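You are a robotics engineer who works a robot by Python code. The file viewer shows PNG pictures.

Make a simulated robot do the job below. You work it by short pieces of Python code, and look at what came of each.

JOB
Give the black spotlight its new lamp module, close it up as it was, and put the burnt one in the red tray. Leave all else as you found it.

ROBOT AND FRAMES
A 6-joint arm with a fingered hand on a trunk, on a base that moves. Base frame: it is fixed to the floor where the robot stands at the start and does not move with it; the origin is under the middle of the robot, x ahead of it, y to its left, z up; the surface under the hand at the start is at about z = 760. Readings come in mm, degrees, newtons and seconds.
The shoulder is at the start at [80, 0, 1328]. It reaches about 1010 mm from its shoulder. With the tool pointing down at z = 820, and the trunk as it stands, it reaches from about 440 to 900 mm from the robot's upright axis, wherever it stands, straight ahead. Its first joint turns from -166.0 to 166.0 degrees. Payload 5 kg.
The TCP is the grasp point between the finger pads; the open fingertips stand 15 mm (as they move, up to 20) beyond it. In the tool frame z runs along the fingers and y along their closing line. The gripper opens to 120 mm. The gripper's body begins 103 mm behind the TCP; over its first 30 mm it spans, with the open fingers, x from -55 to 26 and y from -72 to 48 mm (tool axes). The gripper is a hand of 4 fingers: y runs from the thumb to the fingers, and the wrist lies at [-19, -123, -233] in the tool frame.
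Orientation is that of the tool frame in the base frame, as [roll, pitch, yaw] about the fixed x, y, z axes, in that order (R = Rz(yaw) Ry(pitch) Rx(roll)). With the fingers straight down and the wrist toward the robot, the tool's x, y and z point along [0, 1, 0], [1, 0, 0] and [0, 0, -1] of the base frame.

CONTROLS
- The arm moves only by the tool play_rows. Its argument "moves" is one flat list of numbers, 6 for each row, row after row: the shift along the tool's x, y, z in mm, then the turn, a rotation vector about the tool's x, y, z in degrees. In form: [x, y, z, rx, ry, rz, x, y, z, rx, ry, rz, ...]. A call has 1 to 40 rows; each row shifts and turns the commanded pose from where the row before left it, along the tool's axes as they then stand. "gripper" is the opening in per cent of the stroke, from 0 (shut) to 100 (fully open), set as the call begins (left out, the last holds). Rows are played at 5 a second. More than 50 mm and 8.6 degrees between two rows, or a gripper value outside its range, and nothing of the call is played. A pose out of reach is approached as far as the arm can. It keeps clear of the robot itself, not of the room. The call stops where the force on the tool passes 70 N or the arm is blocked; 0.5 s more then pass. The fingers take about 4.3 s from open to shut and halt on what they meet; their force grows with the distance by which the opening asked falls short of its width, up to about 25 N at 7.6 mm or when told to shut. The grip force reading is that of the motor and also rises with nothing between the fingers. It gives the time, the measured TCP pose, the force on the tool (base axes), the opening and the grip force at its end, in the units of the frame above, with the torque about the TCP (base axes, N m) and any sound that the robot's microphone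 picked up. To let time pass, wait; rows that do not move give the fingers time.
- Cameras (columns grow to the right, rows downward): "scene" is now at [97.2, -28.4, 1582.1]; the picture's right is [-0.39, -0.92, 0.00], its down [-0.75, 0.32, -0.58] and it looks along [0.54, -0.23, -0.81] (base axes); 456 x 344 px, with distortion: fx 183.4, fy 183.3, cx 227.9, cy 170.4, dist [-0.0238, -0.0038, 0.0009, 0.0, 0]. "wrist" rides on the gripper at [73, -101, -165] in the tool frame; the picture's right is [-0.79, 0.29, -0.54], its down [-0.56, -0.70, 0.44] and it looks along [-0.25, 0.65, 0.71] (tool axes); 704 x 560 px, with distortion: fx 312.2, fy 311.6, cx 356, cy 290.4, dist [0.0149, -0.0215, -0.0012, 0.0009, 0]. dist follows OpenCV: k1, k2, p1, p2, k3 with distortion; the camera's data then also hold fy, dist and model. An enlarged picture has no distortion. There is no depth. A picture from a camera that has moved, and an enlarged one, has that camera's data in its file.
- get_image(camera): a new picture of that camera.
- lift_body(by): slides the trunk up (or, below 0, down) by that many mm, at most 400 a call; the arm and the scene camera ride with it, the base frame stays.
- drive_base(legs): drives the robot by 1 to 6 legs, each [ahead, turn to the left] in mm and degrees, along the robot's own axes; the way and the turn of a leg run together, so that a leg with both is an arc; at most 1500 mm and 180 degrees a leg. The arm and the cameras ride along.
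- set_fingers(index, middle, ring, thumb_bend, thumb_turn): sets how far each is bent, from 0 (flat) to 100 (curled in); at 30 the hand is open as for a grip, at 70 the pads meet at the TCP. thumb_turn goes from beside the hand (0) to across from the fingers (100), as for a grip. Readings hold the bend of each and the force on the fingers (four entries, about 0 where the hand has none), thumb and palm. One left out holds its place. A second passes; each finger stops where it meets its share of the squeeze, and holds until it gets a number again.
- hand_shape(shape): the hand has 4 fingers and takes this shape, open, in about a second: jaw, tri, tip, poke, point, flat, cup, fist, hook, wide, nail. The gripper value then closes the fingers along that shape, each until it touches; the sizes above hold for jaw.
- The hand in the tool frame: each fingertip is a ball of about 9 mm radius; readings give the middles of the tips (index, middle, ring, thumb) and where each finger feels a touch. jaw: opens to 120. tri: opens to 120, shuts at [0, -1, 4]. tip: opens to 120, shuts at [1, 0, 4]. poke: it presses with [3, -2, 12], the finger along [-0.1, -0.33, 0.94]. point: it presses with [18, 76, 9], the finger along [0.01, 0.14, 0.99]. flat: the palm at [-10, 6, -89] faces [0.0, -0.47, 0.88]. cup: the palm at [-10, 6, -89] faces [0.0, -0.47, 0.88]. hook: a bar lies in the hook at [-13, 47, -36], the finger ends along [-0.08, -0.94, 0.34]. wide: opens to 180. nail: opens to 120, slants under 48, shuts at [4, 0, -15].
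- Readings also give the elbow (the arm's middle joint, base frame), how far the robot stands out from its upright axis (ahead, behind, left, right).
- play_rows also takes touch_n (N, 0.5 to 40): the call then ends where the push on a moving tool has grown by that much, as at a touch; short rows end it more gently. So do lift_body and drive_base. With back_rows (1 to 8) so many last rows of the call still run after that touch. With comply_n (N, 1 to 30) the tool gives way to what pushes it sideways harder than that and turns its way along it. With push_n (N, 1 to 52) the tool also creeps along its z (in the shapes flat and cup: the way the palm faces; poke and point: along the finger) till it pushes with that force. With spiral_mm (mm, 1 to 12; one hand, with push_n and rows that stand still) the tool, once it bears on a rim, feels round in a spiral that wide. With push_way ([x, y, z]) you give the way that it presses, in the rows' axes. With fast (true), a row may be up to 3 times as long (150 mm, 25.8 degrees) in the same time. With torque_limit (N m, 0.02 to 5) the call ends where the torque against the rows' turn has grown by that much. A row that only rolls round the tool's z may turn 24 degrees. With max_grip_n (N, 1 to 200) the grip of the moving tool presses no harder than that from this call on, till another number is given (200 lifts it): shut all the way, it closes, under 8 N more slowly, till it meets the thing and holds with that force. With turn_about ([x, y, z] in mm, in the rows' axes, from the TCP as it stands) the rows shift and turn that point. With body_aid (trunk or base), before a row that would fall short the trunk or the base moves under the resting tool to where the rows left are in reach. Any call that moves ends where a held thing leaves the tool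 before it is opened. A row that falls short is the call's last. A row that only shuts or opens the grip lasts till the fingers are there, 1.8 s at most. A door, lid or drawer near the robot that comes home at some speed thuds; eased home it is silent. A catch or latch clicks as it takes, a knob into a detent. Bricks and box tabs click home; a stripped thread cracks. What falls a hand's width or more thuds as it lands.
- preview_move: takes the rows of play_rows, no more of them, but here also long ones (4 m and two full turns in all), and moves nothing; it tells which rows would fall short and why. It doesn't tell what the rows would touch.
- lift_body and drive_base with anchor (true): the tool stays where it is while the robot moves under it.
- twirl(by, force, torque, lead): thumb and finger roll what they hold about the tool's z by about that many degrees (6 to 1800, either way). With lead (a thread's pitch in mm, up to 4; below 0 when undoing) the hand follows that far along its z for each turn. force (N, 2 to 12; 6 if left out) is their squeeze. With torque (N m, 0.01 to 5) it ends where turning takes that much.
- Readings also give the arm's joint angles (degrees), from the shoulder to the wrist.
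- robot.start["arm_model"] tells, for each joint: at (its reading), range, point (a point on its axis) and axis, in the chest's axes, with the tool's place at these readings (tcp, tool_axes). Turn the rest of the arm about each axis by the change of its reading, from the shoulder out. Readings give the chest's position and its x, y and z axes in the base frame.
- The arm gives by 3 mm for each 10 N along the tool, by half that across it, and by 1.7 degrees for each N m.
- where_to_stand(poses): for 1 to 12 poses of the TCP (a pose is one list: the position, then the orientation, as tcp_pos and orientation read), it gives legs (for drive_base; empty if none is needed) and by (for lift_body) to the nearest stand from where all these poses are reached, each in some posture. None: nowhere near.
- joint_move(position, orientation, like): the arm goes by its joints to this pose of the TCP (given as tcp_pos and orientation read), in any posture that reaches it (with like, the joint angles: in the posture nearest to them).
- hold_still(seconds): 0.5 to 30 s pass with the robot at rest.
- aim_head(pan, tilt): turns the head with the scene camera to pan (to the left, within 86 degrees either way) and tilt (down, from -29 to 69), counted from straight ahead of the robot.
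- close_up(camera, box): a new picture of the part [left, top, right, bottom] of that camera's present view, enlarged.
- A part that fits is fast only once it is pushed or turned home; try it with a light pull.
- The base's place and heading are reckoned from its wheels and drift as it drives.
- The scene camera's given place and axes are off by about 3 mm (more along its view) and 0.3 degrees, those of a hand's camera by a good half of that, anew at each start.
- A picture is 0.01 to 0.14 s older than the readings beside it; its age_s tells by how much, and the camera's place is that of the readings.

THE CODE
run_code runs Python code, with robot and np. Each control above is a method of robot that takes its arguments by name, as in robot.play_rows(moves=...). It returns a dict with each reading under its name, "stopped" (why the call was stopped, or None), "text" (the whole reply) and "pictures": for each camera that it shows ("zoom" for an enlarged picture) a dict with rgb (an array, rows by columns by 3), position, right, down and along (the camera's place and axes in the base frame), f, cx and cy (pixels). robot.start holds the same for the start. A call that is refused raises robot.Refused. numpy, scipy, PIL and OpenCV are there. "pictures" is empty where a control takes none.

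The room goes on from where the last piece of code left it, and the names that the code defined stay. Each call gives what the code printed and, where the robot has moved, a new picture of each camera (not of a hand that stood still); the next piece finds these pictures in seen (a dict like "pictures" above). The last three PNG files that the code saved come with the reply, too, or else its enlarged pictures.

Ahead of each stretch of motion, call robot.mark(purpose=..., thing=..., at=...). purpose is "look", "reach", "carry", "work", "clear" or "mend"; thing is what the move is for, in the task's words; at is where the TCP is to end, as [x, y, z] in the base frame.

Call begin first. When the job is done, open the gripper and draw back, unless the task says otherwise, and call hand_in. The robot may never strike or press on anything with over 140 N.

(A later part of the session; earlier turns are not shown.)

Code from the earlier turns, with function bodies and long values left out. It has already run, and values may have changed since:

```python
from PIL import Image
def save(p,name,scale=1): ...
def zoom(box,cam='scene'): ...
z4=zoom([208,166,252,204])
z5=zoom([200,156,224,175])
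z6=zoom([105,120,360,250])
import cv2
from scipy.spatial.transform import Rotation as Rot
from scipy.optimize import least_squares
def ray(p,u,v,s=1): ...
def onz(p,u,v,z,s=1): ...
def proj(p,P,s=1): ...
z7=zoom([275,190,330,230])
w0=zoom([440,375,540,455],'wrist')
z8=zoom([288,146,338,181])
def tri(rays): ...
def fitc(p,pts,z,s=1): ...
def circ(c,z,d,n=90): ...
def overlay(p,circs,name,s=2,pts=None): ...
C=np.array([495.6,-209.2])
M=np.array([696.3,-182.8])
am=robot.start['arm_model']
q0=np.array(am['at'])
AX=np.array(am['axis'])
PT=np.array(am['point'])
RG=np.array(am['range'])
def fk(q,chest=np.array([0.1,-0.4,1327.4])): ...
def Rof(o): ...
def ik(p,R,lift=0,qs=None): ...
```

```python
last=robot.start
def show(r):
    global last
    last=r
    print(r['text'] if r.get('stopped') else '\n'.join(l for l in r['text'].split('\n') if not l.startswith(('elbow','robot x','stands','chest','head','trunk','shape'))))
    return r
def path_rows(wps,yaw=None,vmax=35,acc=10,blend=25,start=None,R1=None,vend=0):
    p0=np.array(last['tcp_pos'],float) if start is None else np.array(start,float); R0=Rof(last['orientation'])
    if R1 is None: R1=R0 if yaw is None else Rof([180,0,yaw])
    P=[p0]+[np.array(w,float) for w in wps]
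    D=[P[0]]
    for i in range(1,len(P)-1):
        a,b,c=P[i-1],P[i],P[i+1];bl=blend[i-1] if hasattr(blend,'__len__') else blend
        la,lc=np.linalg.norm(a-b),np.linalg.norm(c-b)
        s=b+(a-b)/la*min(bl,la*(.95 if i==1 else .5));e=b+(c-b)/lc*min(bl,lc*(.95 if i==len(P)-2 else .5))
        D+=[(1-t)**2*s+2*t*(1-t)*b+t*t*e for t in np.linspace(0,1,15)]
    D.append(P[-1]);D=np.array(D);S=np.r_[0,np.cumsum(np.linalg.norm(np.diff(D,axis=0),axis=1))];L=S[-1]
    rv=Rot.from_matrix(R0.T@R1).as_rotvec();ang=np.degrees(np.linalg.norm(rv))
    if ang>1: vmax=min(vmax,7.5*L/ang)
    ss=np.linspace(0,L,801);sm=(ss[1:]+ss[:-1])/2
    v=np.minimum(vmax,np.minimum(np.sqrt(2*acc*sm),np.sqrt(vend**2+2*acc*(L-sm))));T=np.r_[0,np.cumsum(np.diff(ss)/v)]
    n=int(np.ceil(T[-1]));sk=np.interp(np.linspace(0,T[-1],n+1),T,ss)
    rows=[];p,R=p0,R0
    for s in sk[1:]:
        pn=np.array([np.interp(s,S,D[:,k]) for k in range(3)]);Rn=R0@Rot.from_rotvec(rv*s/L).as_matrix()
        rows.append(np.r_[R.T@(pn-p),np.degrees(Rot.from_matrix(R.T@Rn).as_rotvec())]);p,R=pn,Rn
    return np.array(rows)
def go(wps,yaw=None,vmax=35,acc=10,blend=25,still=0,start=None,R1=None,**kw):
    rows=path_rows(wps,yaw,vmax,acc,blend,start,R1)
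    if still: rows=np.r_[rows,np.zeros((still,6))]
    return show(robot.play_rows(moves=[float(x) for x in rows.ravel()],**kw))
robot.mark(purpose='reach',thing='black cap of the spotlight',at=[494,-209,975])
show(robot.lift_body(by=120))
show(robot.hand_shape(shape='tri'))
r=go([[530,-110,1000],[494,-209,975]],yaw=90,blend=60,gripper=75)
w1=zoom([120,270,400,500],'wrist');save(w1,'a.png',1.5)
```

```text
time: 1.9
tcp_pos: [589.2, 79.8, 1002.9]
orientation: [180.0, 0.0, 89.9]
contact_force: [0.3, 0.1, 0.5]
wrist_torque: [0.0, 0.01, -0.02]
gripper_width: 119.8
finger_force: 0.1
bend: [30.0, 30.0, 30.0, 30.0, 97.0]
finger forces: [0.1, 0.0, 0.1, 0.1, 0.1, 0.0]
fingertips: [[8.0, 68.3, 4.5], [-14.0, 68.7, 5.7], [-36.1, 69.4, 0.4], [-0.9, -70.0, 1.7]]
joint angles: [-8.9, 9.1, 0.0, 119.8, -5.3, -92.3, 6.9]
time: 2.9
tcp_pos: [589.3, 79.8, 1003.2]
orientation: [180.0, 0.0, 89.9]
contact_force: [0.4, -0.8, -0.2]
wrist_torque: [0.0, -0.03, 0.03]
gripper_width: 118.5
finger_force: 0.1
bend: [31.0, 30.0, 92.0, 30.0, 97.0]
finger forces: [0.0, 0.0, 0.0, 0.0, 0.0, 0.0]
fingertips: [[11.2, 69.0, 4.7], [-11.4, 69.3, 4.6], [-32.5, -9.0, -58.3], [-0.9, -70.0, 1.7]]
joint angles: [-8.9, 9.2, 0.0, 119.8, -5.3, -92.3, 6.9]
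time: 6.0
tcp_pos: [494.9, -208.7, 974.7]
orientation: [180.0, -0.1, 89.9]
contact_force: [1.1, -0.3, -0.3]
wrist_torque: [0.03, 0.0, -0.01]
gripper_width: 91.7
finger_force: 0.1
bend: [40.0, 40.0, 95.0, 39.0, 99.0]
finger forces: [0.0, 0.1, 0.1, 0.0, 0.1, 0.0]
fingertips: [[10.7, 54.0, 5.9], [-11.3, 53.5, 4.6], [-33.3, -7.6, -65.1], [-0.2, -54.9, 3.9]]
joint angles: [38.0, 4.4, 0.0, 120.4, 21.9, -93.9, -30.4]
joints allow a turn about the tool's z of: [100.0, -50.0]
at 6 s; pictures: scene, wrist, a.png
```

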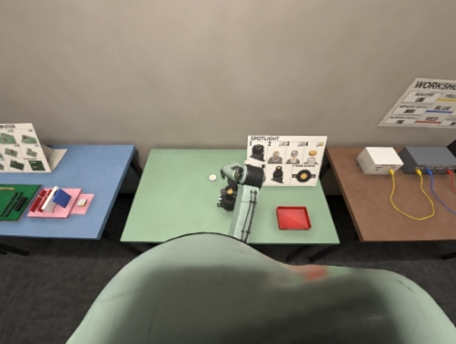

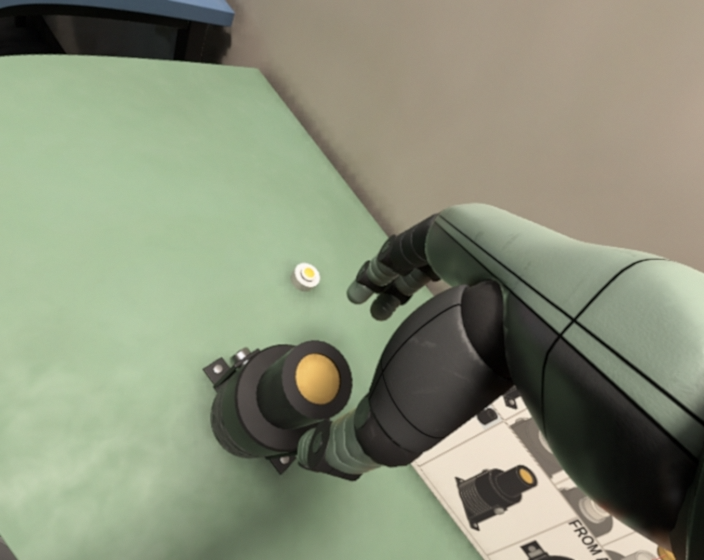

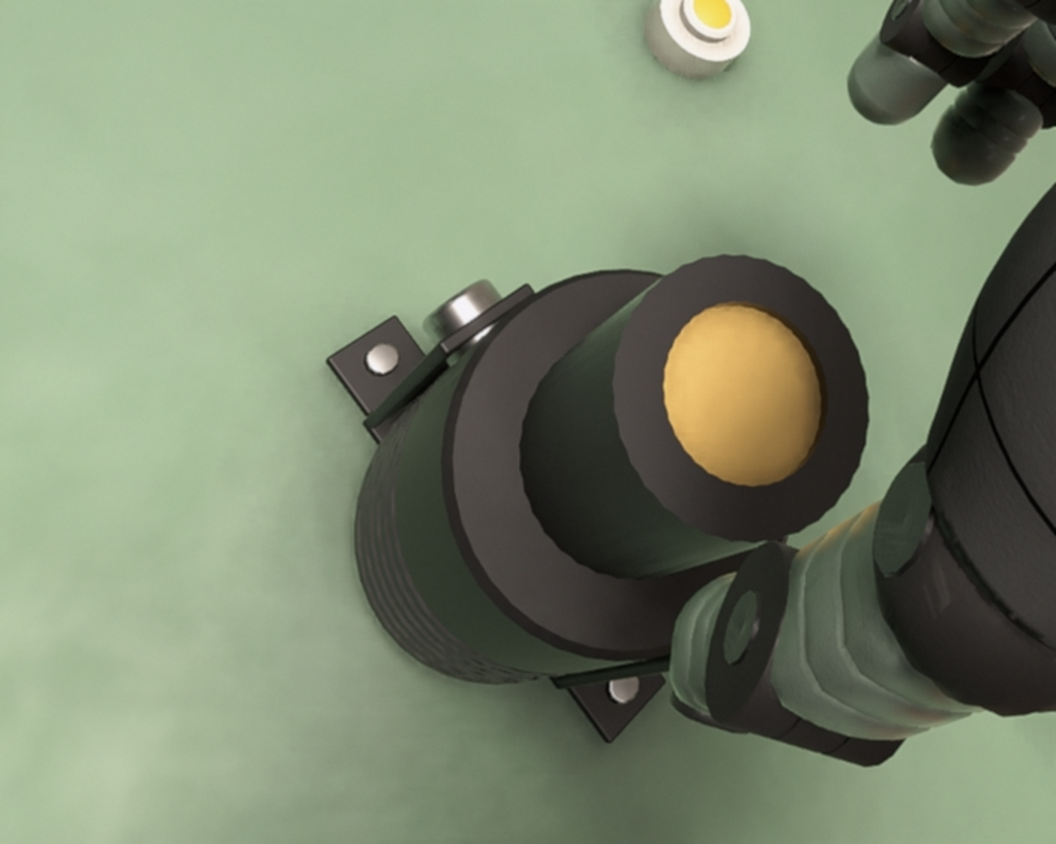

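```python
from scipy.ndimage import map_coordinates,gaussian_filter1d
def edges(p,c,z,d,a0=0,a1=360,w=6,n=72,minm=4):
    t=np.radians(np.linspace(a0,a1,n));u=np.c_[np.cos(t),np.sin(t),0*t];c3=np.array([c[0],c[1],z])
    a=proj(p,c3+u*d/2);tg=proj(p,c3+u*d/2+np.c_[-u[:,1],u[:,0],0*t]*.1)-a
    nn=np.c_[tg[:,1],-tg[:,0]];nn/=np.linalg.norm(nn,axis=1)[:,None]
    s=np.arange(-w-3,w+3.01,.25);im=p['rgb'].astype(float);out=[]
    for A,N in zip(a,nn):
        q=A+s[:,None]*N
        if q.min()<0 or q[:,0].max()>im.shape[1]-1 or q[:,1].max()>im.shape[0]-1: continue
        pr=np.array([map_coordinates(im[...,k],[q[:,1],q[:,0]],order=1) for k in range(3)])
        g=np.linalg.norm(gaussian_filter1d(pr,3,axis=1,order=1),axis=0)*4;g[:12]=0;g[-12:]=0
        i=g.argmax()
        if g[i]>minm: out.append(q[i])
    return np.array(out)
def fit_at(p,E,z=None,d=None,x0=None):
    Rr=[ray(p,*e) for e in E];o=Rr[0][0];Dd=np.array([r[1] for r in Rr])
    def f(x):
        zz=z if z is not None else x[2];dd=d if d is not None else x[2]
        P=o+Dd*((zz-o[2])/Dd[:,2])[:,None];return np.linalg.norm(P[:,:2]-x[:2],axis=1)-dd/2
    s=least_squares(f,x0,loss='cauchy',f_scale=.15);return s.x,np.median(abs(s.fun)),len(E)
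def auto(p,c,z,d,a0=0,a1=360,w=8,free='d'):
    c=np.array(c,float)
    for ww in (w,w/2,3):
        E=edges(p,c,z,d,a0,a1,ww)
        if free=='d': x,e,n=fit_at(p,E,z=z,x0=[*c,d]);c=x[:2];d=x[2]
        else: x,e,n=fit_at(p,E,d=d,x0=[*c,z]);c=x[:2];z=x[2]
    return c,round(float(z),2),round(float(d),2),round(float(e),3),n
c1=fitc(w1,[(733,254),(868,405),(757,541),(614,385),(660,277),(830,513)],929,1.5);print(c1)
a1=auto(w1,c1[0],929,c1[1]);a0=auto(z4,C,929,57.2,w=4);print(a0,a1)
def rayto(p,P): o=np.array(p['position']);d=np.array(P)-o;return o,d/np.linalg.norm(d)
print('cap',tri([rayto(w1,[*a1[0],929]),rayto(z4,[*a0[0],929])]))
print('bolt L',tri([ray(w1,382,358,1.5),ray(z4,291,647,2.5)]),onz(w1,382,358,766,1.5))
print('bolt R',tri([ray(w1,623,688,1.5),ray(z4,855,653,2.5)]),onz(w1,623,688,766,1.5))
w2=zoom([250,230,368,324],'wrist');save(w2,'b.png')
def yellow(p):
    im=p['rgb'].astype(int);m=((im[...,0]-im[...,2])>80)&((im[...,1]-im[...,2])>70)
    n,l,st,ce=cv2.connectedComponentsWithStats(m.astype('uint8'));return [(ce[i],st[i,4]) for i in range(1,n) if st[i,4]>50]
print(yellow(w2),yellow(w0),yellow(z5))
print('mod',tri([ray(w2,*yellow(w2)[0][0]),ray(w0,*yellow(w0)[0][0])]))
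Rn=Rof(last['orientation']);tips=np.array(last['tcp_pos'])+np.array(last['fingertips'])@Rn.T
overlay(w1,[a1[:3],(a1[0],875,a1[2]),(a1[0],875,87)],'a.png',2,pts=tips[[0,1,3]])
s1=zoom([195,160,265,215]);save(s1,'c.png',2)
```

```text
(array([ 492.47, -209.3 ]), np.float64(58.57503544137656), np.float64(0.28620950889034624))
(array([ 496.37, -209.4 ]), 929.0, 57.26, 0.091, 72) (array([ 492.33, -209.14]), 929.0, 58.44, 0.092, 70)
cap (array([ 483.37, -202.95,  949.24]), [np.float64(0.9146348548401795), np.float64(0.9146348548402743)])
bolt L (array([ 510.26, -149.76,  785.48]), [np.float64(0.5101233492054501), np.float64(0.5101233492053696)]) [ 516.4  -150.99  766.  ]
bolt R (array([ 461.94, -259.52,  785.27]), [np.float64(0.715726309559752), np.float64(0.715726309559736)]) [ 465.47 -265.47  766.  ]
[(array([354.13, 256.15]), np.int32(2818))] [(array([398.97, 285.9 ]), np.int32(4192))] [(array([217.25, 163.08]), np.int32(1149)), (array([444.18, 323.  ]), np.int32(1127))]
mod (array([ 691.78, -182.52,  784.99]), [np.float64(0.5681950576793112), np.float64(0.5681950576791563)])
at 6 s; pictures: b.png, a.png, c.png
```

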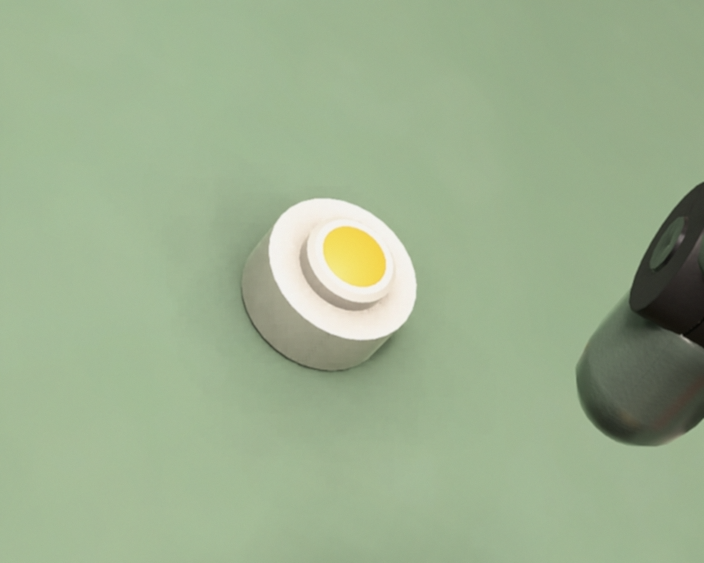

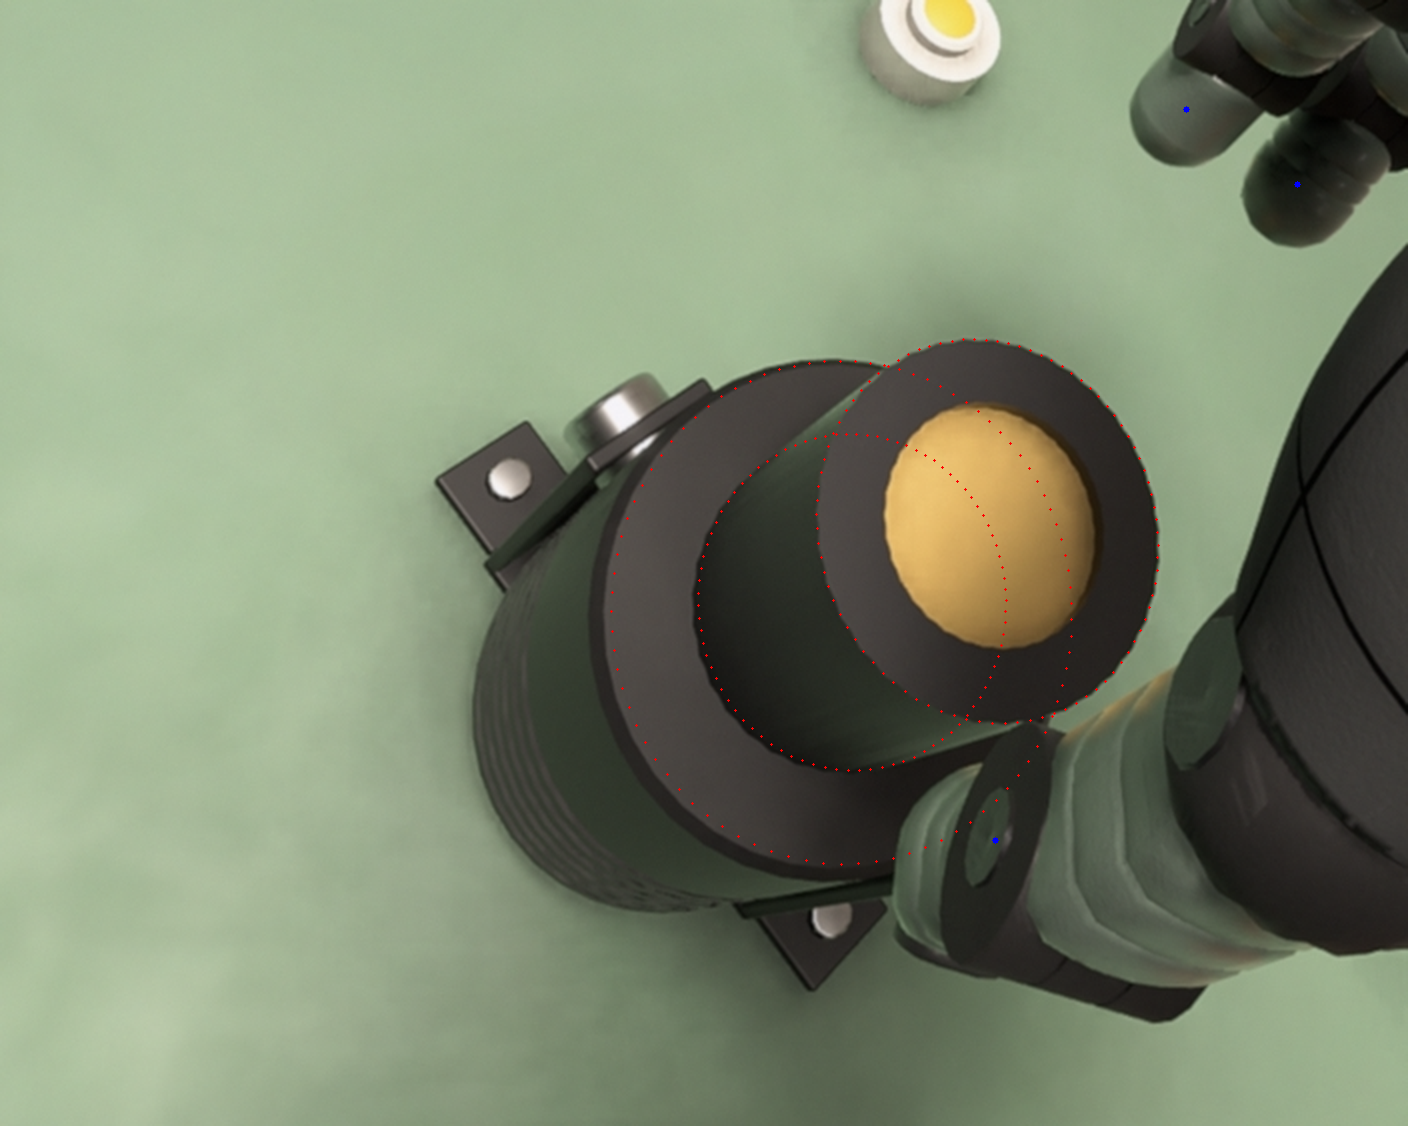

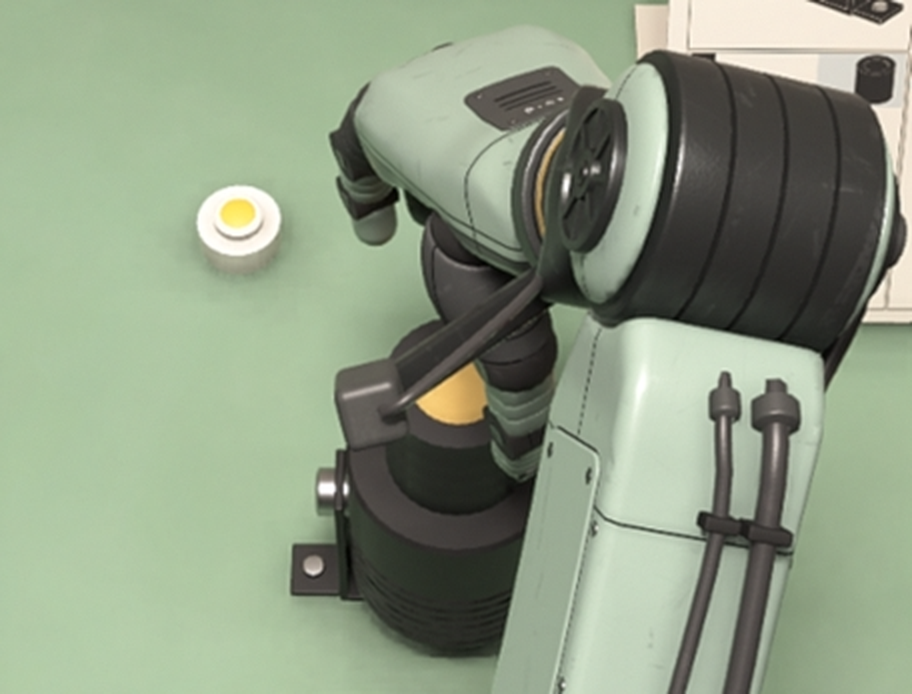

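```python
robot.mark(purpose='reach',thing='black cap of the spotlight',at=[490.8,-207.9,919])
r=go([[491.5,-208,950],[490.8,-207.9,919]],yaw=90,vmax=20,acc=7,gripper=62)
w3=zoom([190,240,440,450],'wrist')
a3=auto(w3,[490.5,-207.9],932.5,57.5,a0=-30,a1=150,w=12);print(a3)
for z in (929,931,932,933,935):
    print(z,fit_at(w1,edges(w1,*a1[:3],w=3),z=z,x0=[491,-208,58]),fit_at(w3,edges(w3,*a3[:3],-30,150,w=3),z=z,x0=[491,-208,58]))
overlay(w3,[a3[:3],(a3[0],878.5,a3[2])],'a.png',2)
```

```text
time: 7.5
tcp_pos: [490.2, -208.3, 918.1]
orientation: [180.0, 0.0, 89.9]
contact_force: [-0.1, -1.2, 0.1]
wrist_torque: [-0.02, 0.01, 0.0]
gripper_width: 74.5
finger_force: 0.1
bend: [45.0, 45.0, 95.0, 45.0, 99.0]
finger forces: [0.1, 0.0, 0.0, 0.1, 0.1, 0.0]
fingertips: [[11.4, 45.6, 5.4], [-11.2, 46.3, 5.1], [-33.3, -7.6, -65.1], [0.6, -46.4, 3.0]]
joint angles: [38.4, 0.6, 0.0, 114.7, 22.0, -85.1, -34.3]
joints allow a turn about the tool's z of: [110.0, -60.0]
(array([ 492.1 , -210.38]), 932.5, 58.28, 0.1, 66)
929 (array([ 492.33, -209.13,   58.44]), np.float64(0.09180137331271077), 70) (array([ 494.48, -212.09,   59.62]), np.float64(0.10463442905098752), 66)
931 (array([ 491.39, -208.43,   57.89]), np.float64(0.09129018071691775), 70) (array([ 493.12, -211.11,   58.86]), np.float64(0.10328971772138473), 66)
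932 (array([ 490.92, -208.09,   57.61]), np.float64(0.09102536409207929), 70) (array([ 492.45, -210.62,   58.47]), np.float64(0.1026165914338737), 66)
933 (array([ 490.45, -207.74,   57.33]), np.float64(0.09076759927416767), 70) (array([ 491.77, -210.13,   58.09]), np.float64(0.10194267149743119), 66)
935 (array([ 489.51, -207.04,   56.77]), np.float64(0.09023979389615988), 70) (array([ 490.42, -209.15,   57.33]), np.float64(0.10059427063456283), 66)
at 8 s; pictures: scene, wrist, a.png
```

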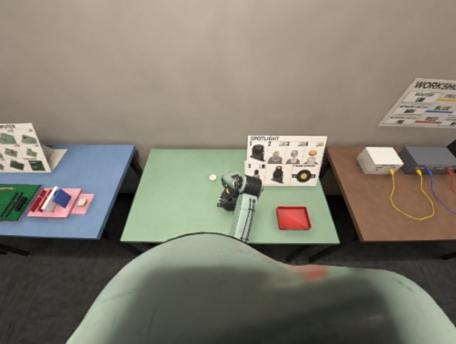

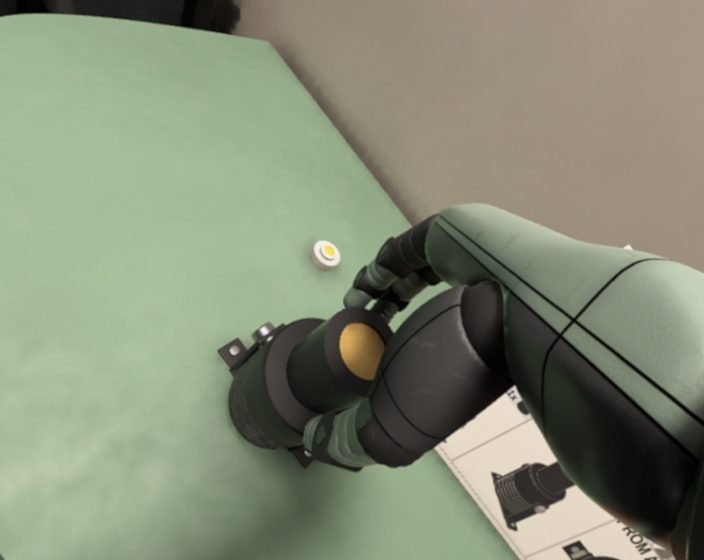

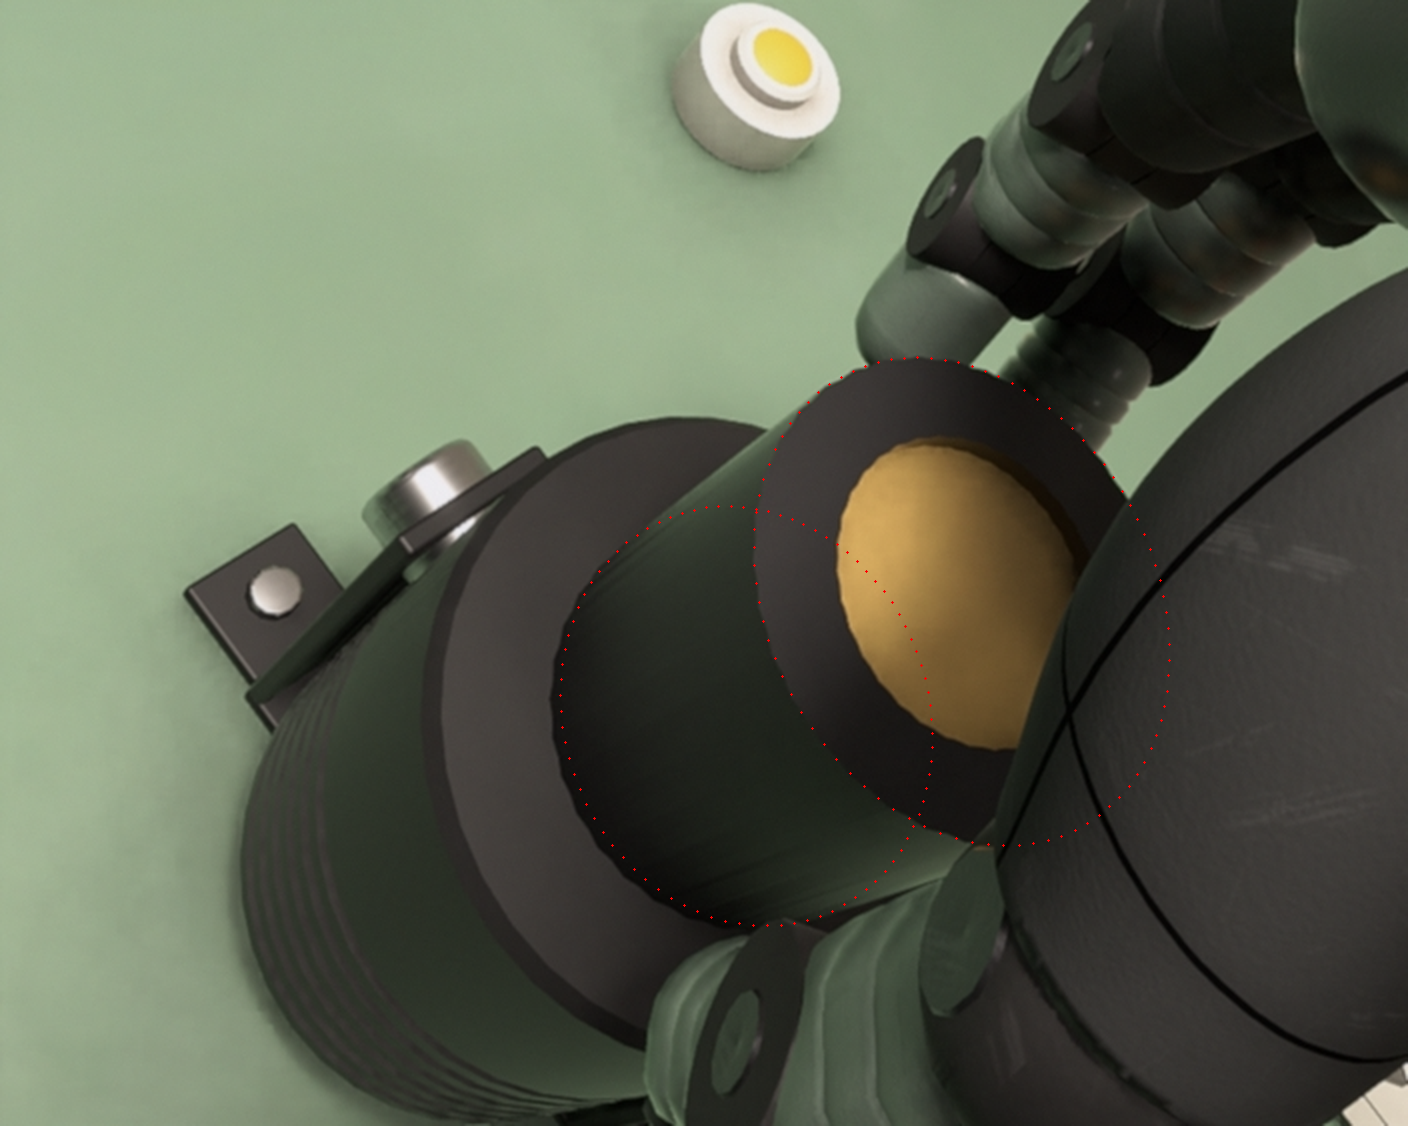

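```python
print(last['tcp_pos'],last['orientation'],w3['position'],w1['position'],w0['position'])
print(w3['along'].tolist(),w1['along'].tolist(),w0['along'].tolist())
# module circles in each view
for nm,p in (('w0',w0),('w2',w2),('w3',w3),('z5',z5),('s1',s1)):
    ys=yellow(p);pm=proj(p,[692,-182.5,785])[0];y=min(ys,key=lambda a:np.linalg.norm(a[0]-pm))[0]
    c=onz(p,*y,785)
    print(nm,c,auto(p,c[:2],779,40,*( (60,300) if nm=='w0' else (0,360)),w=4))
print(auto(w1,a1[0],874,a1[2],70,200,w=5),auto(w3,a3[0],876,a3[2],70,190,w=5))
print(onz(w3,275,591,766,2),onz(w1,510,479,766,2),onz(s1,313,565,766,2),onz(z4,291,647,766,2.5))
```

```text
[490.2, -208.3, 918.1] [180.0, 0.0, 89.9] [ 389.  -135.8 1084.9] [ 393.5 -135.9 1139. ] [ 488.2  153.6 1046.8]
[0.6524, -0.2522, -0.7147] [0.6537, -0.251, -0.7139] [0.6539, -0.2509, -0.7137]
w0 [ 691.06 -182.    785.  ] (array([ 691.11, -181.97]), 779.0, 39.99, 0.005, 72)
w2 [ 692.52 -182.59  785.  ] (array([ 692.57, -182.61]), 779.0, 40.16, 0.003, 72)
w3 [ 694.28 -184.16  785.  ] (array([ 694.28, -184.12]), 779.0, 40.51, 0.006, 61)
z5 [ 695.26 -182.29  785.  ] (array([ 695.23, -182.3 ]), 779.0, 39.96, 0.003, 72)
s1 [ 696.16 -182.04  785.  ] (array([ 695.99, -182.1 ]), 779.0, 40.17, 0.008, 72)
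(array([ 491.51, -208.58]), 874.0, 57.92, 0.081, 72) (array([ 491.64, -210.09]), 876.0, 58.02, 0.071, 72)
[ 516.84 -152.64  766.  ] [ 516.16 -151.27  766.  ] [ 520.55 -151.77  766.  ] [ 520.66 -152.3   766.  ]
at 8 s; pictures: none, as the robot has not moved
```

```python
Rs=Rof(robot.start['orientation']);pw=robot.start['pictures']['wrist']
CAMAX={k:Rs.T@np.array(pw[k]) for k in ('right','down','along')};CAMP=np.array([73.,-101.4,-165.])
def fix(p,pos=None,ori=None):
    pos=np.array(last['tcp_pos'] if pos is None else pos);R=Rof(last['orientation'] if ori is None else ori)
    q=dict(p);q['given']=p.get('given',p['position']);q['position']=pos+R@CAMP;q['tcp']=pos;q['R']=R
    for k in CAMAX:q[k]=R@CAMAX[k]
    return q
W0=fix(w0,robot.start['tcp_pos'],robot.start['orientation']);W1=fix(w1,[494.9,-208.7,974.7],[180,-.05,89.9]);W2=fix(w2,[494.9,-208.7,974.7],[180,-.05,89.9]);W3=fix(w3)
for nm,p in (('w0',W0),('w2',W2),('w3',W3)):
    ys=yellow(p);pm=proj(p,[692,-182.5,785])[0];y=min(ys,key=lambda a:np.linalg.norm(a[0]-pm))[0]
    c=onz(p,*y,785)
    print(nm,c,auto(p,c[:2],779,40,*( (60,300) if nm=='w0' else (0,360)),w=4))
print(onz(W3,275,591,766,2),onz(W1,510,479,766,2))
for z in (931,932,933):print(auto(W1,[491,-208],z,57.6,w=8),auto(W3,[491,-208.7],z,57.6,-30,150,w=8))
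r=robot.get_image(camera='wrist');print(r['text'],r['pictures']['wrist']['position'],seen['wrist']['position'])
```

```text
w0 [ 691.28 -182.33  785.  ] (array([ 691.34, -182.29]), 779.0, 39.99, 0.005, 72)
w2 [ 693.46 -182.11  785.  ] (array([ 693.51, -182.11]), 779.0, 40.26, 0.001, 72)
w3 [ 693.65 -182.76  785.  ] (array([ 693.69, -182.72]), 779.0, 40.36, 0.003, 61)
[ 516.87 -151.26  766.  ] [ 516.69 -150.68  766.  ]
(array([ 491.93, -208.24]), 931.0, 58.09, 0.085, 70) (array([ 492.22, -209.33]), 931.0, 58.27, 0.102, 66)
(array([ 491.46, -207.9 ]), 932.0, 57.8, 0.088, 70) (array([ 491.53, -208.86]), 932.0, 57.9, 0.107, 66)
(array([ 490.99, -207.55]), 933.0, 57.53, 0.083, 70) (array([ 490.87, -208.36]), 933.0, 57.49, 0.1, 66)
taken [ 389.  -135.8 1084.9] [ 389.  -135.8 1084.9]
at 8 s; pictures: none, as the robot has not moved
```

```python
def grip(g,n=1,**kw): return show(robot.play_rows(moves=[0.]*(6*n),gripper=g,**kw))
def wz(box=[190,240,440,450]): return fix(zoom(box,'wrist'))
r=grip(0,4,max_grip_n=16)
W4=wz();a4=auto(W4,[491,-208.4],932.7,57.6,-30,150,w=8);print(a4,W4['given'],W4['position'])
overlay(W4,[a4[:3],(a4[0],877.7,a4[2])],'a.png',1.5)
```

```text
time: 9.9
tcp_pos: [491.1, -208.0, 918.0]
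orientation: [180.0, 0.0, 89.8]
contact_force: [1.6, 0.3, 0.1]
mean force: [0.84, 0.12, -0.21]
wrist_torque: [0.02, 0.01, -0.01]
gripper_width: 49.0
finger_force: 16.8
bend: [53.0, 53.0, 100.0, 55.0, 100.0]
finger forces: [8.4, 7.0, 0.0, 0.0, 14.2, 0.0]
fingertips: [[12.3, 34.0, 4.9], [-10.4, 35.3, 3.6], [-32.6, -6.5, -76.2], [0.1, -33.1, 3.9]]
touch: [[8.5, 28.3, 5.0], [-10.1, 29.3, 4.5], -, [-0.7, -26.2, 4.5]]
joint angles: [38.3, 0.7, 0.0, 114.6, 21.9, -85.1, -34.2]
joints allow a turn about the tool's z of: [110.0, -60.0]
(array([ 491.02, -208.11]), 932.7, 57.64, 0.091, 67) [ 389.1 -135.  1083.9] [ 389.96 -134.65 1083.  ]
at 10 s; pictures: scene, wrist, a.png
```

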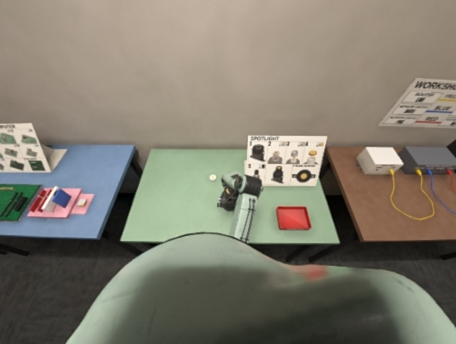

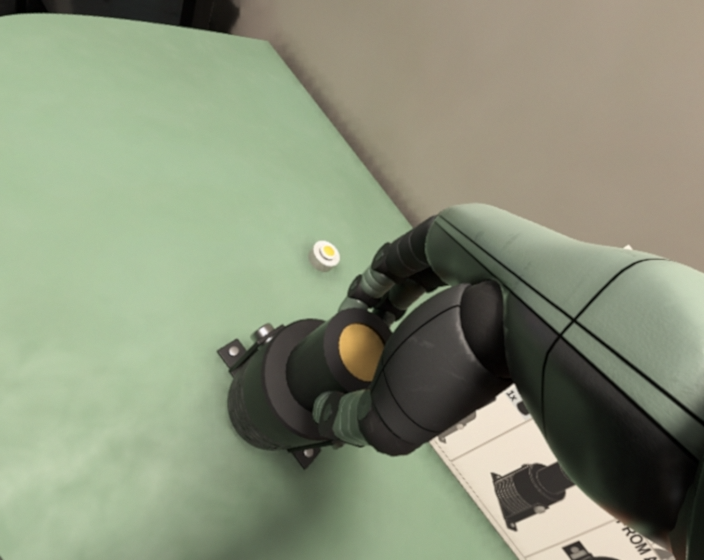

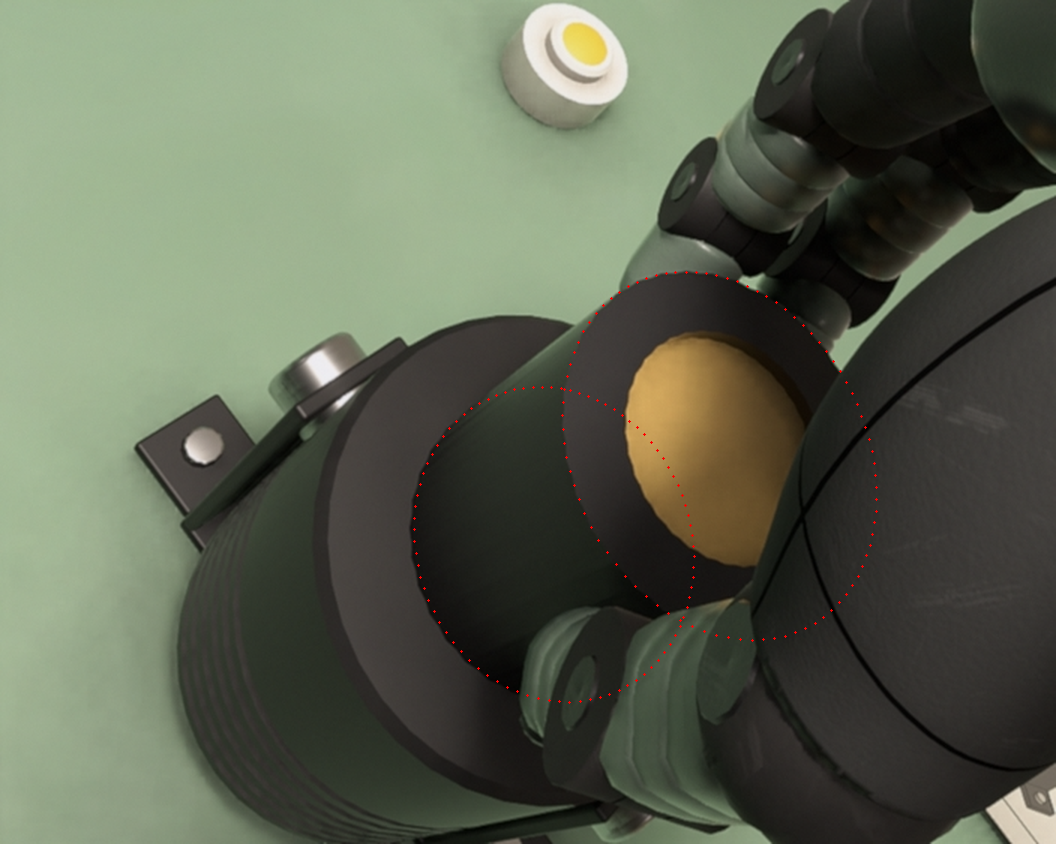

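```python
CAPGRASP=np.array([490.7,-208.1,918.2])
robot.mark(purpose='work',thing='black cap of the spotlight',at=[490.7,-208.1,932])
def vert(dzs,**kw): return show(robot.play_rows(moves=[float(x) for dz in dzs for x in (0,0,-dz,0,0,0)],**kw))
r=vert([1,2,2,3,3,3],touch_n=18)
W5=wz();dz=last['tcp_pos'][2]-918.2
overlay(W5,[(a4[0],932.7+dz,57.6),(a4[0],877+dz,57.6)],'a.png',1.5)
```

```text
time: 11.5
tcp_pos: [491.9, -206.9, 926.2]
orientation: [-179.7, -0.1, 90.1]
contact_force: [1.0, 2.7, -16.5]
wrist_torque: [-0.01, 0.02, -0.01]
gripper_width: 46.4
finger_force: 15.7
bend: [53.0, 52.0, 100.0, 55.0, 100.0]
finger forces: [8.0, 6.2, 0.0, 0.0, 12.9, 0.1]
fingertips: [[12.3, 34.0, 4.9], [-11.1, 34.8, 4.8], [-32.8, -4.4, -78.1], [0.4, -33.6, 3.7]]
touch: [[9.7, 27.7, 4.8], [-9.3, 28.6, 4.5], -, [-0.2, -25.6, 4.1]]
joint angles: [38.3, 1.1, 0.0, 115.8, 21.9, -86.8, -33.5]
joints allow a turn about the tool's z of: [110.0, -60.0]
at 12 s; pictures: scene, wrist, a.png
```

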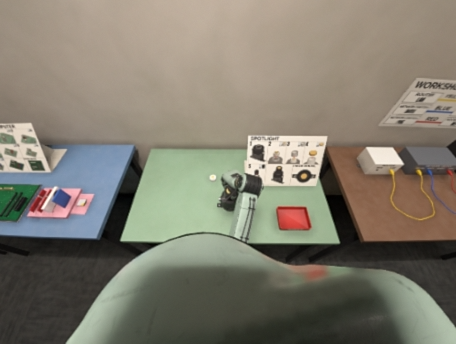

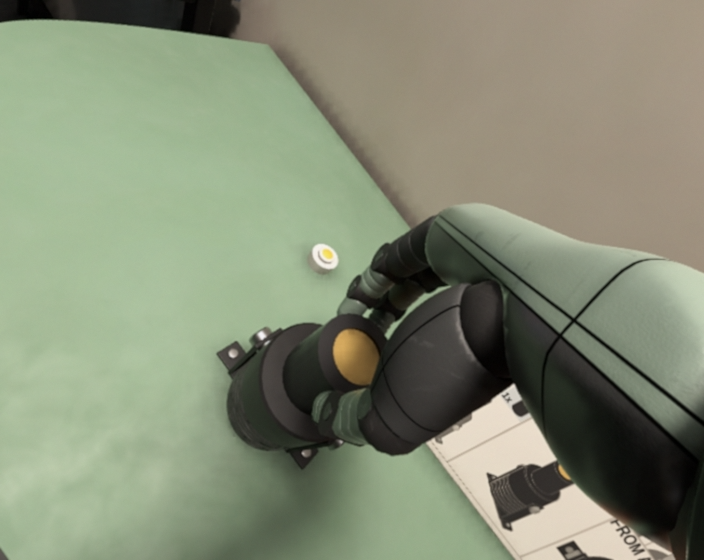

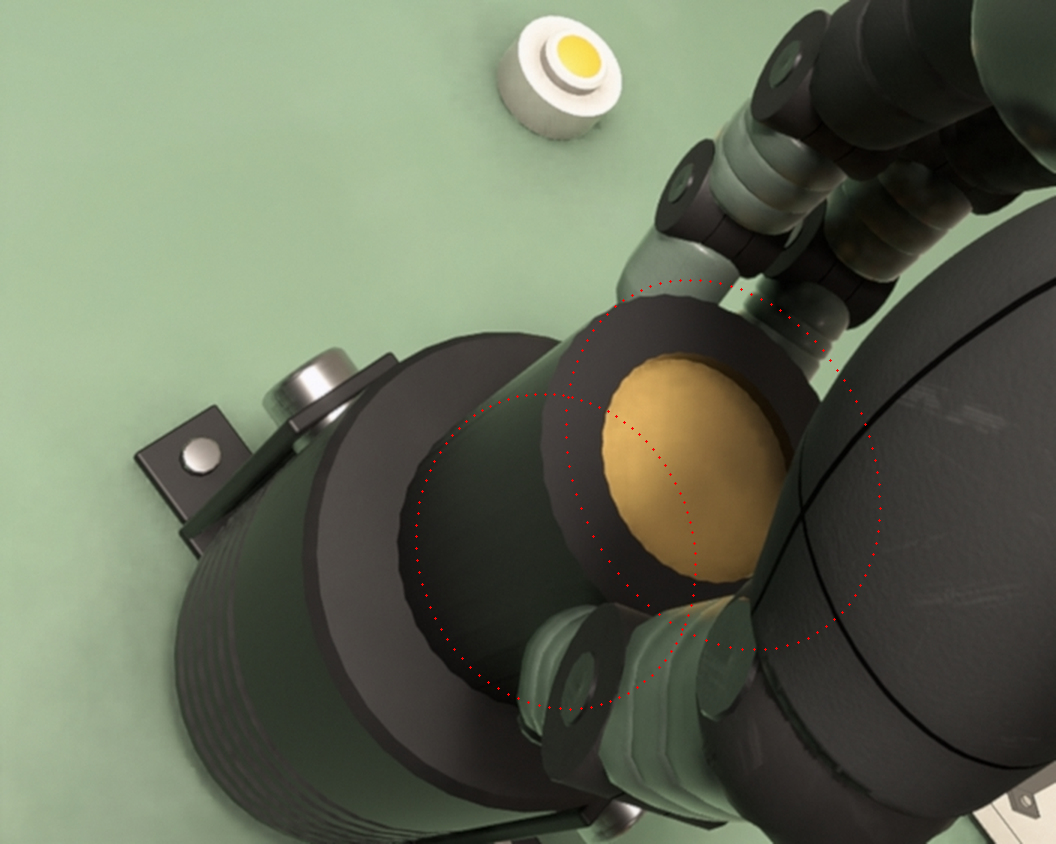

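```python
r=vert([0,0,0,0,1,1,1,1,1],gripper=0,max_grip_n=200)
W5=wz()
overlay(W5,[(a4[0],932.7,57.6),(a4[0],877,57.6)],'a.png',1.5)
```

```text
time: 13.6
tcp_pos: [491.7, -207.4, 928.1]
orientation: [-179.6, -0.1, 90.0]
contact_force: [-0.3, 0.4, -24.3]
wrist_torque: [0.01, -0.02, -0.03]
gripper_width: 43.3
finger_force: 25.1
bend: [54.0, 53.0, 100.0, 56.0, 100.0]
finger forces: [11.6, 10.7, 0.0, 0.0, 22.3, 0.1]
fingertips: [[13.2, 33.4, 5.6], [-11.1, 34.8, 4.8], [-32.8, -4.4, -78.1], [0.4, -33.6, 3.7]]
touch: [[9.8, 27.2, 4.6], [-10.2, 28.9, 4.8], -, [-0.1, -25.3, 3.3]]
joint angles: [38.2, 1.2, 0.0, 116.0, 21.8, -87.2, -33.3]
joints allow a turn about the tool's z of: [110.0, -60.0]
at 14 s; pictures: scene, wrist, a.png
```

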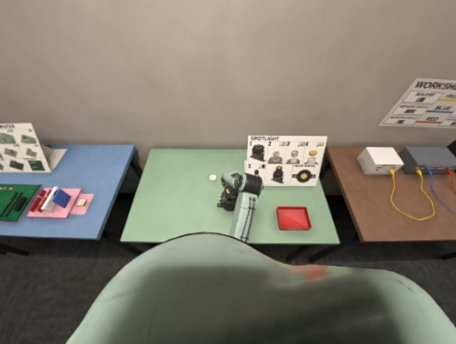

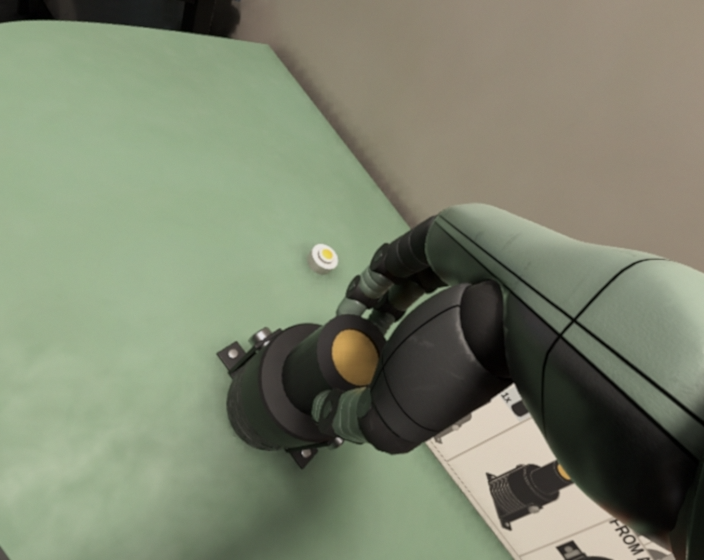

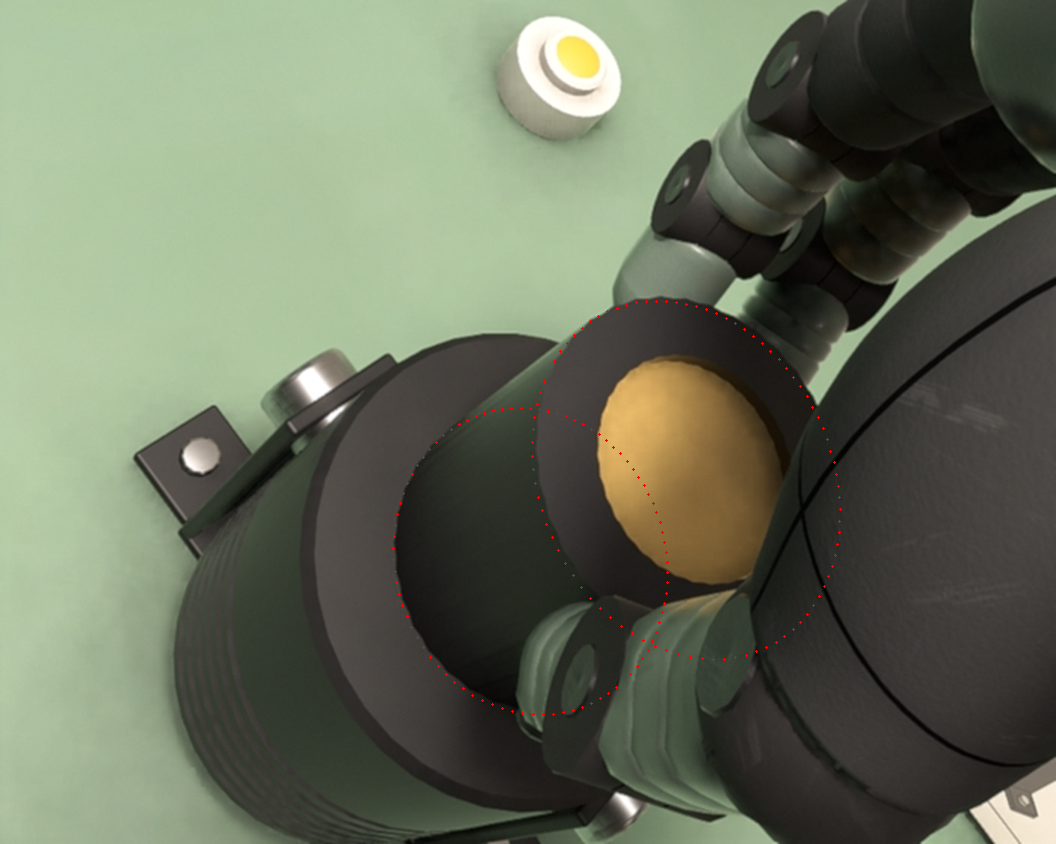

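```python
def turn(das,dz=None,**kw):
    dz=dz or [0]*len(das)
    return show(robot.play_rows(moves=[float(x) for a,z in zip(das,dz) for x in (0,0,-z,0,0,-a)],**kw))
robot.mark(purpose='work',thing='black cap of the spotlight',at=[490.7,-208.1,928])
r=turn([0,0,2,4,5,5,4],[-3.5,-3.5,0,0,0,0,0],torque_limit=0.55)
W6=wz()
overlay(W6,[(a4[0],932.7,57.6),(a4[0],877,57.6)],'a.png',1.5)
```

```text
time: 15.9
tcp_pos: [491.6, -207.0, 927.7]
orientation: [-180.0, 0.1, 110.0]
contact_force: [0.3, 0.5, -11.2]
wrist_torque: [0.0, -0.02, -0.17]
gripper_width: 43.4
finger_force: 24.9
bend: [54.0, 53.0, 100.0, 55.0, 100.0]
finger forces: [11.9, 13.0, 0.0, 0.0, 24.7, 0.0]
fingertips: [[12.3, 33.0, 5.2], [-12.1, 33.9, 4.4], [-32.8, -4.4, -78.1], [1.8, -33.8, 4.5]]
touch: [[10.7, 26.6, 5.2], [-11.1, 28.1, 5.0], -, [-0.2, -25.8, 4.2]]
joint angles: [41.6, 6.0, 0.0, 109.9, 32.1, -95.2, -52.6]
joints allow a turn about the tool's z of: [130.0, -40.0]
at 16 s; pictures: scene, wrist, a.png
```

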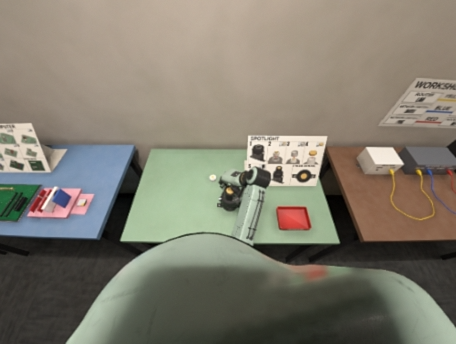

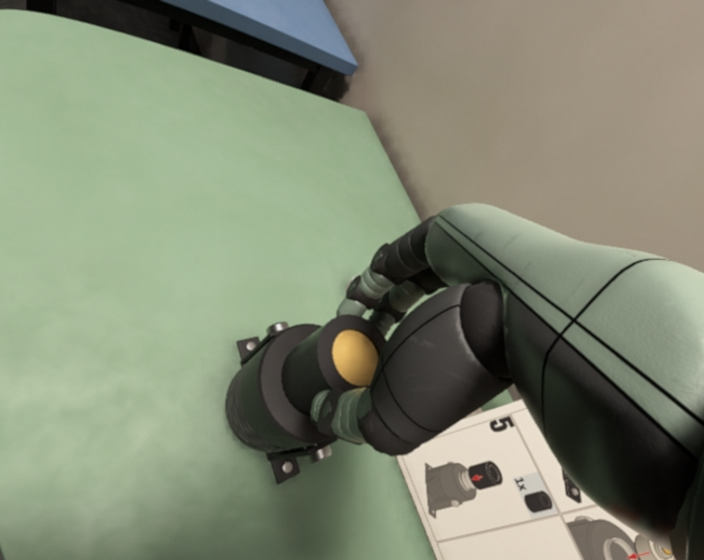

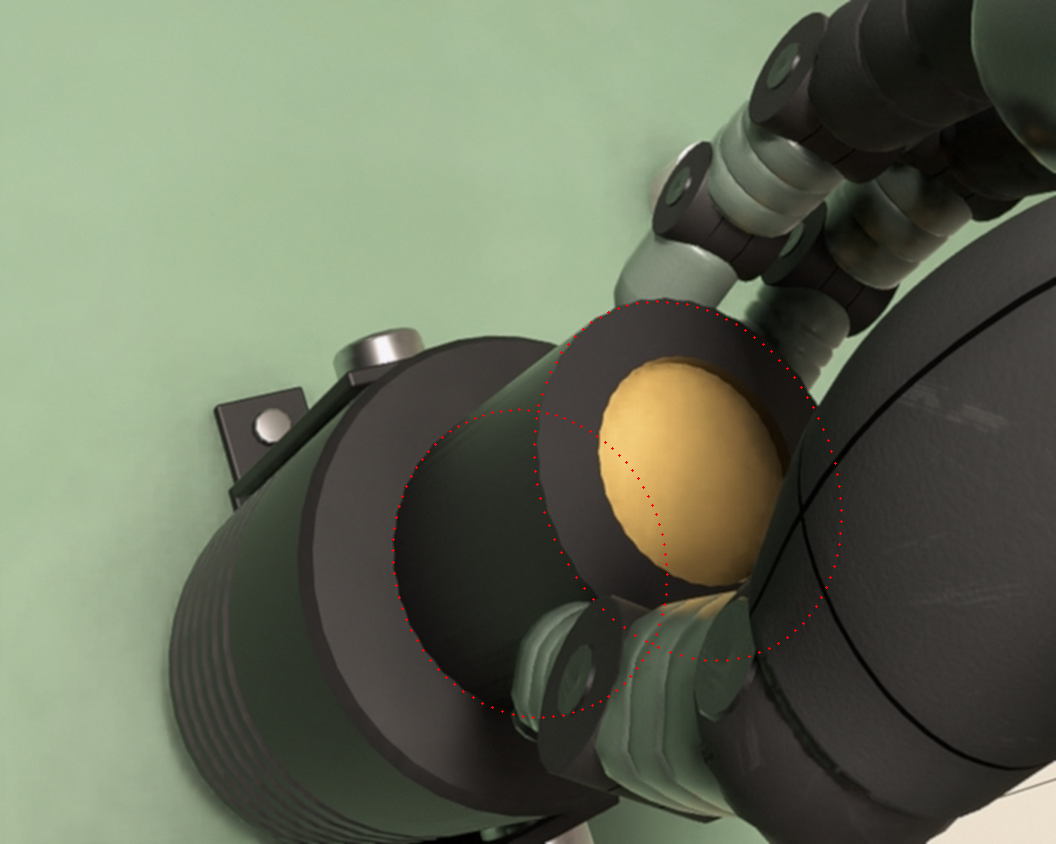

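```python
save(zoom([415,440,560,540],'wrist'),'b.png',1.5)
r=turn([3,4,4,4,4,4,2],[-1,-.7,0,0,0,0,0],torque_limit=0.25)
W7=wz()
overlay(W7,[(a4[0],932.7,57.6),(a4[0],877,57.6)],'a.png',1.5)
```

```text
time: 17.8
tcp_pos: [491.1, -206.9, 927.5]
orientation: [-180.0, -0.1, 135.1]
contact_force: [-3.1, 0.8, -6.8]
wrist_torque: [0.03, 0.0, -0.02]
gripper_width: 43.0
finger_force: 25.2
bend: [55.0, 53.0, 100.0, 55.0, 100.0]
finger forces: [11.9, 11.9, 0.1, 0.0, 25.4, 0.0]
fingertips: [[12.0, 32.4, 4.7], [-11.6, 33.7, 4.3], [-32.8, -4.4, -78.1], [-1.4, -33.4, 3.8]]
touch: [[10.2, 25.8, 5.1], [-10.9, 27.7, 5.3], -, [-2.1, -27.3, 3.5]]
joint angles: [42.4, 13.2, 0.0, 100.3, 39.0, -107.1, -73.5]
joints allow a turn about the tool's z of: [150.0, -10.0]
at 18 s; pictures: scene, wrist, b.png, a.png
```

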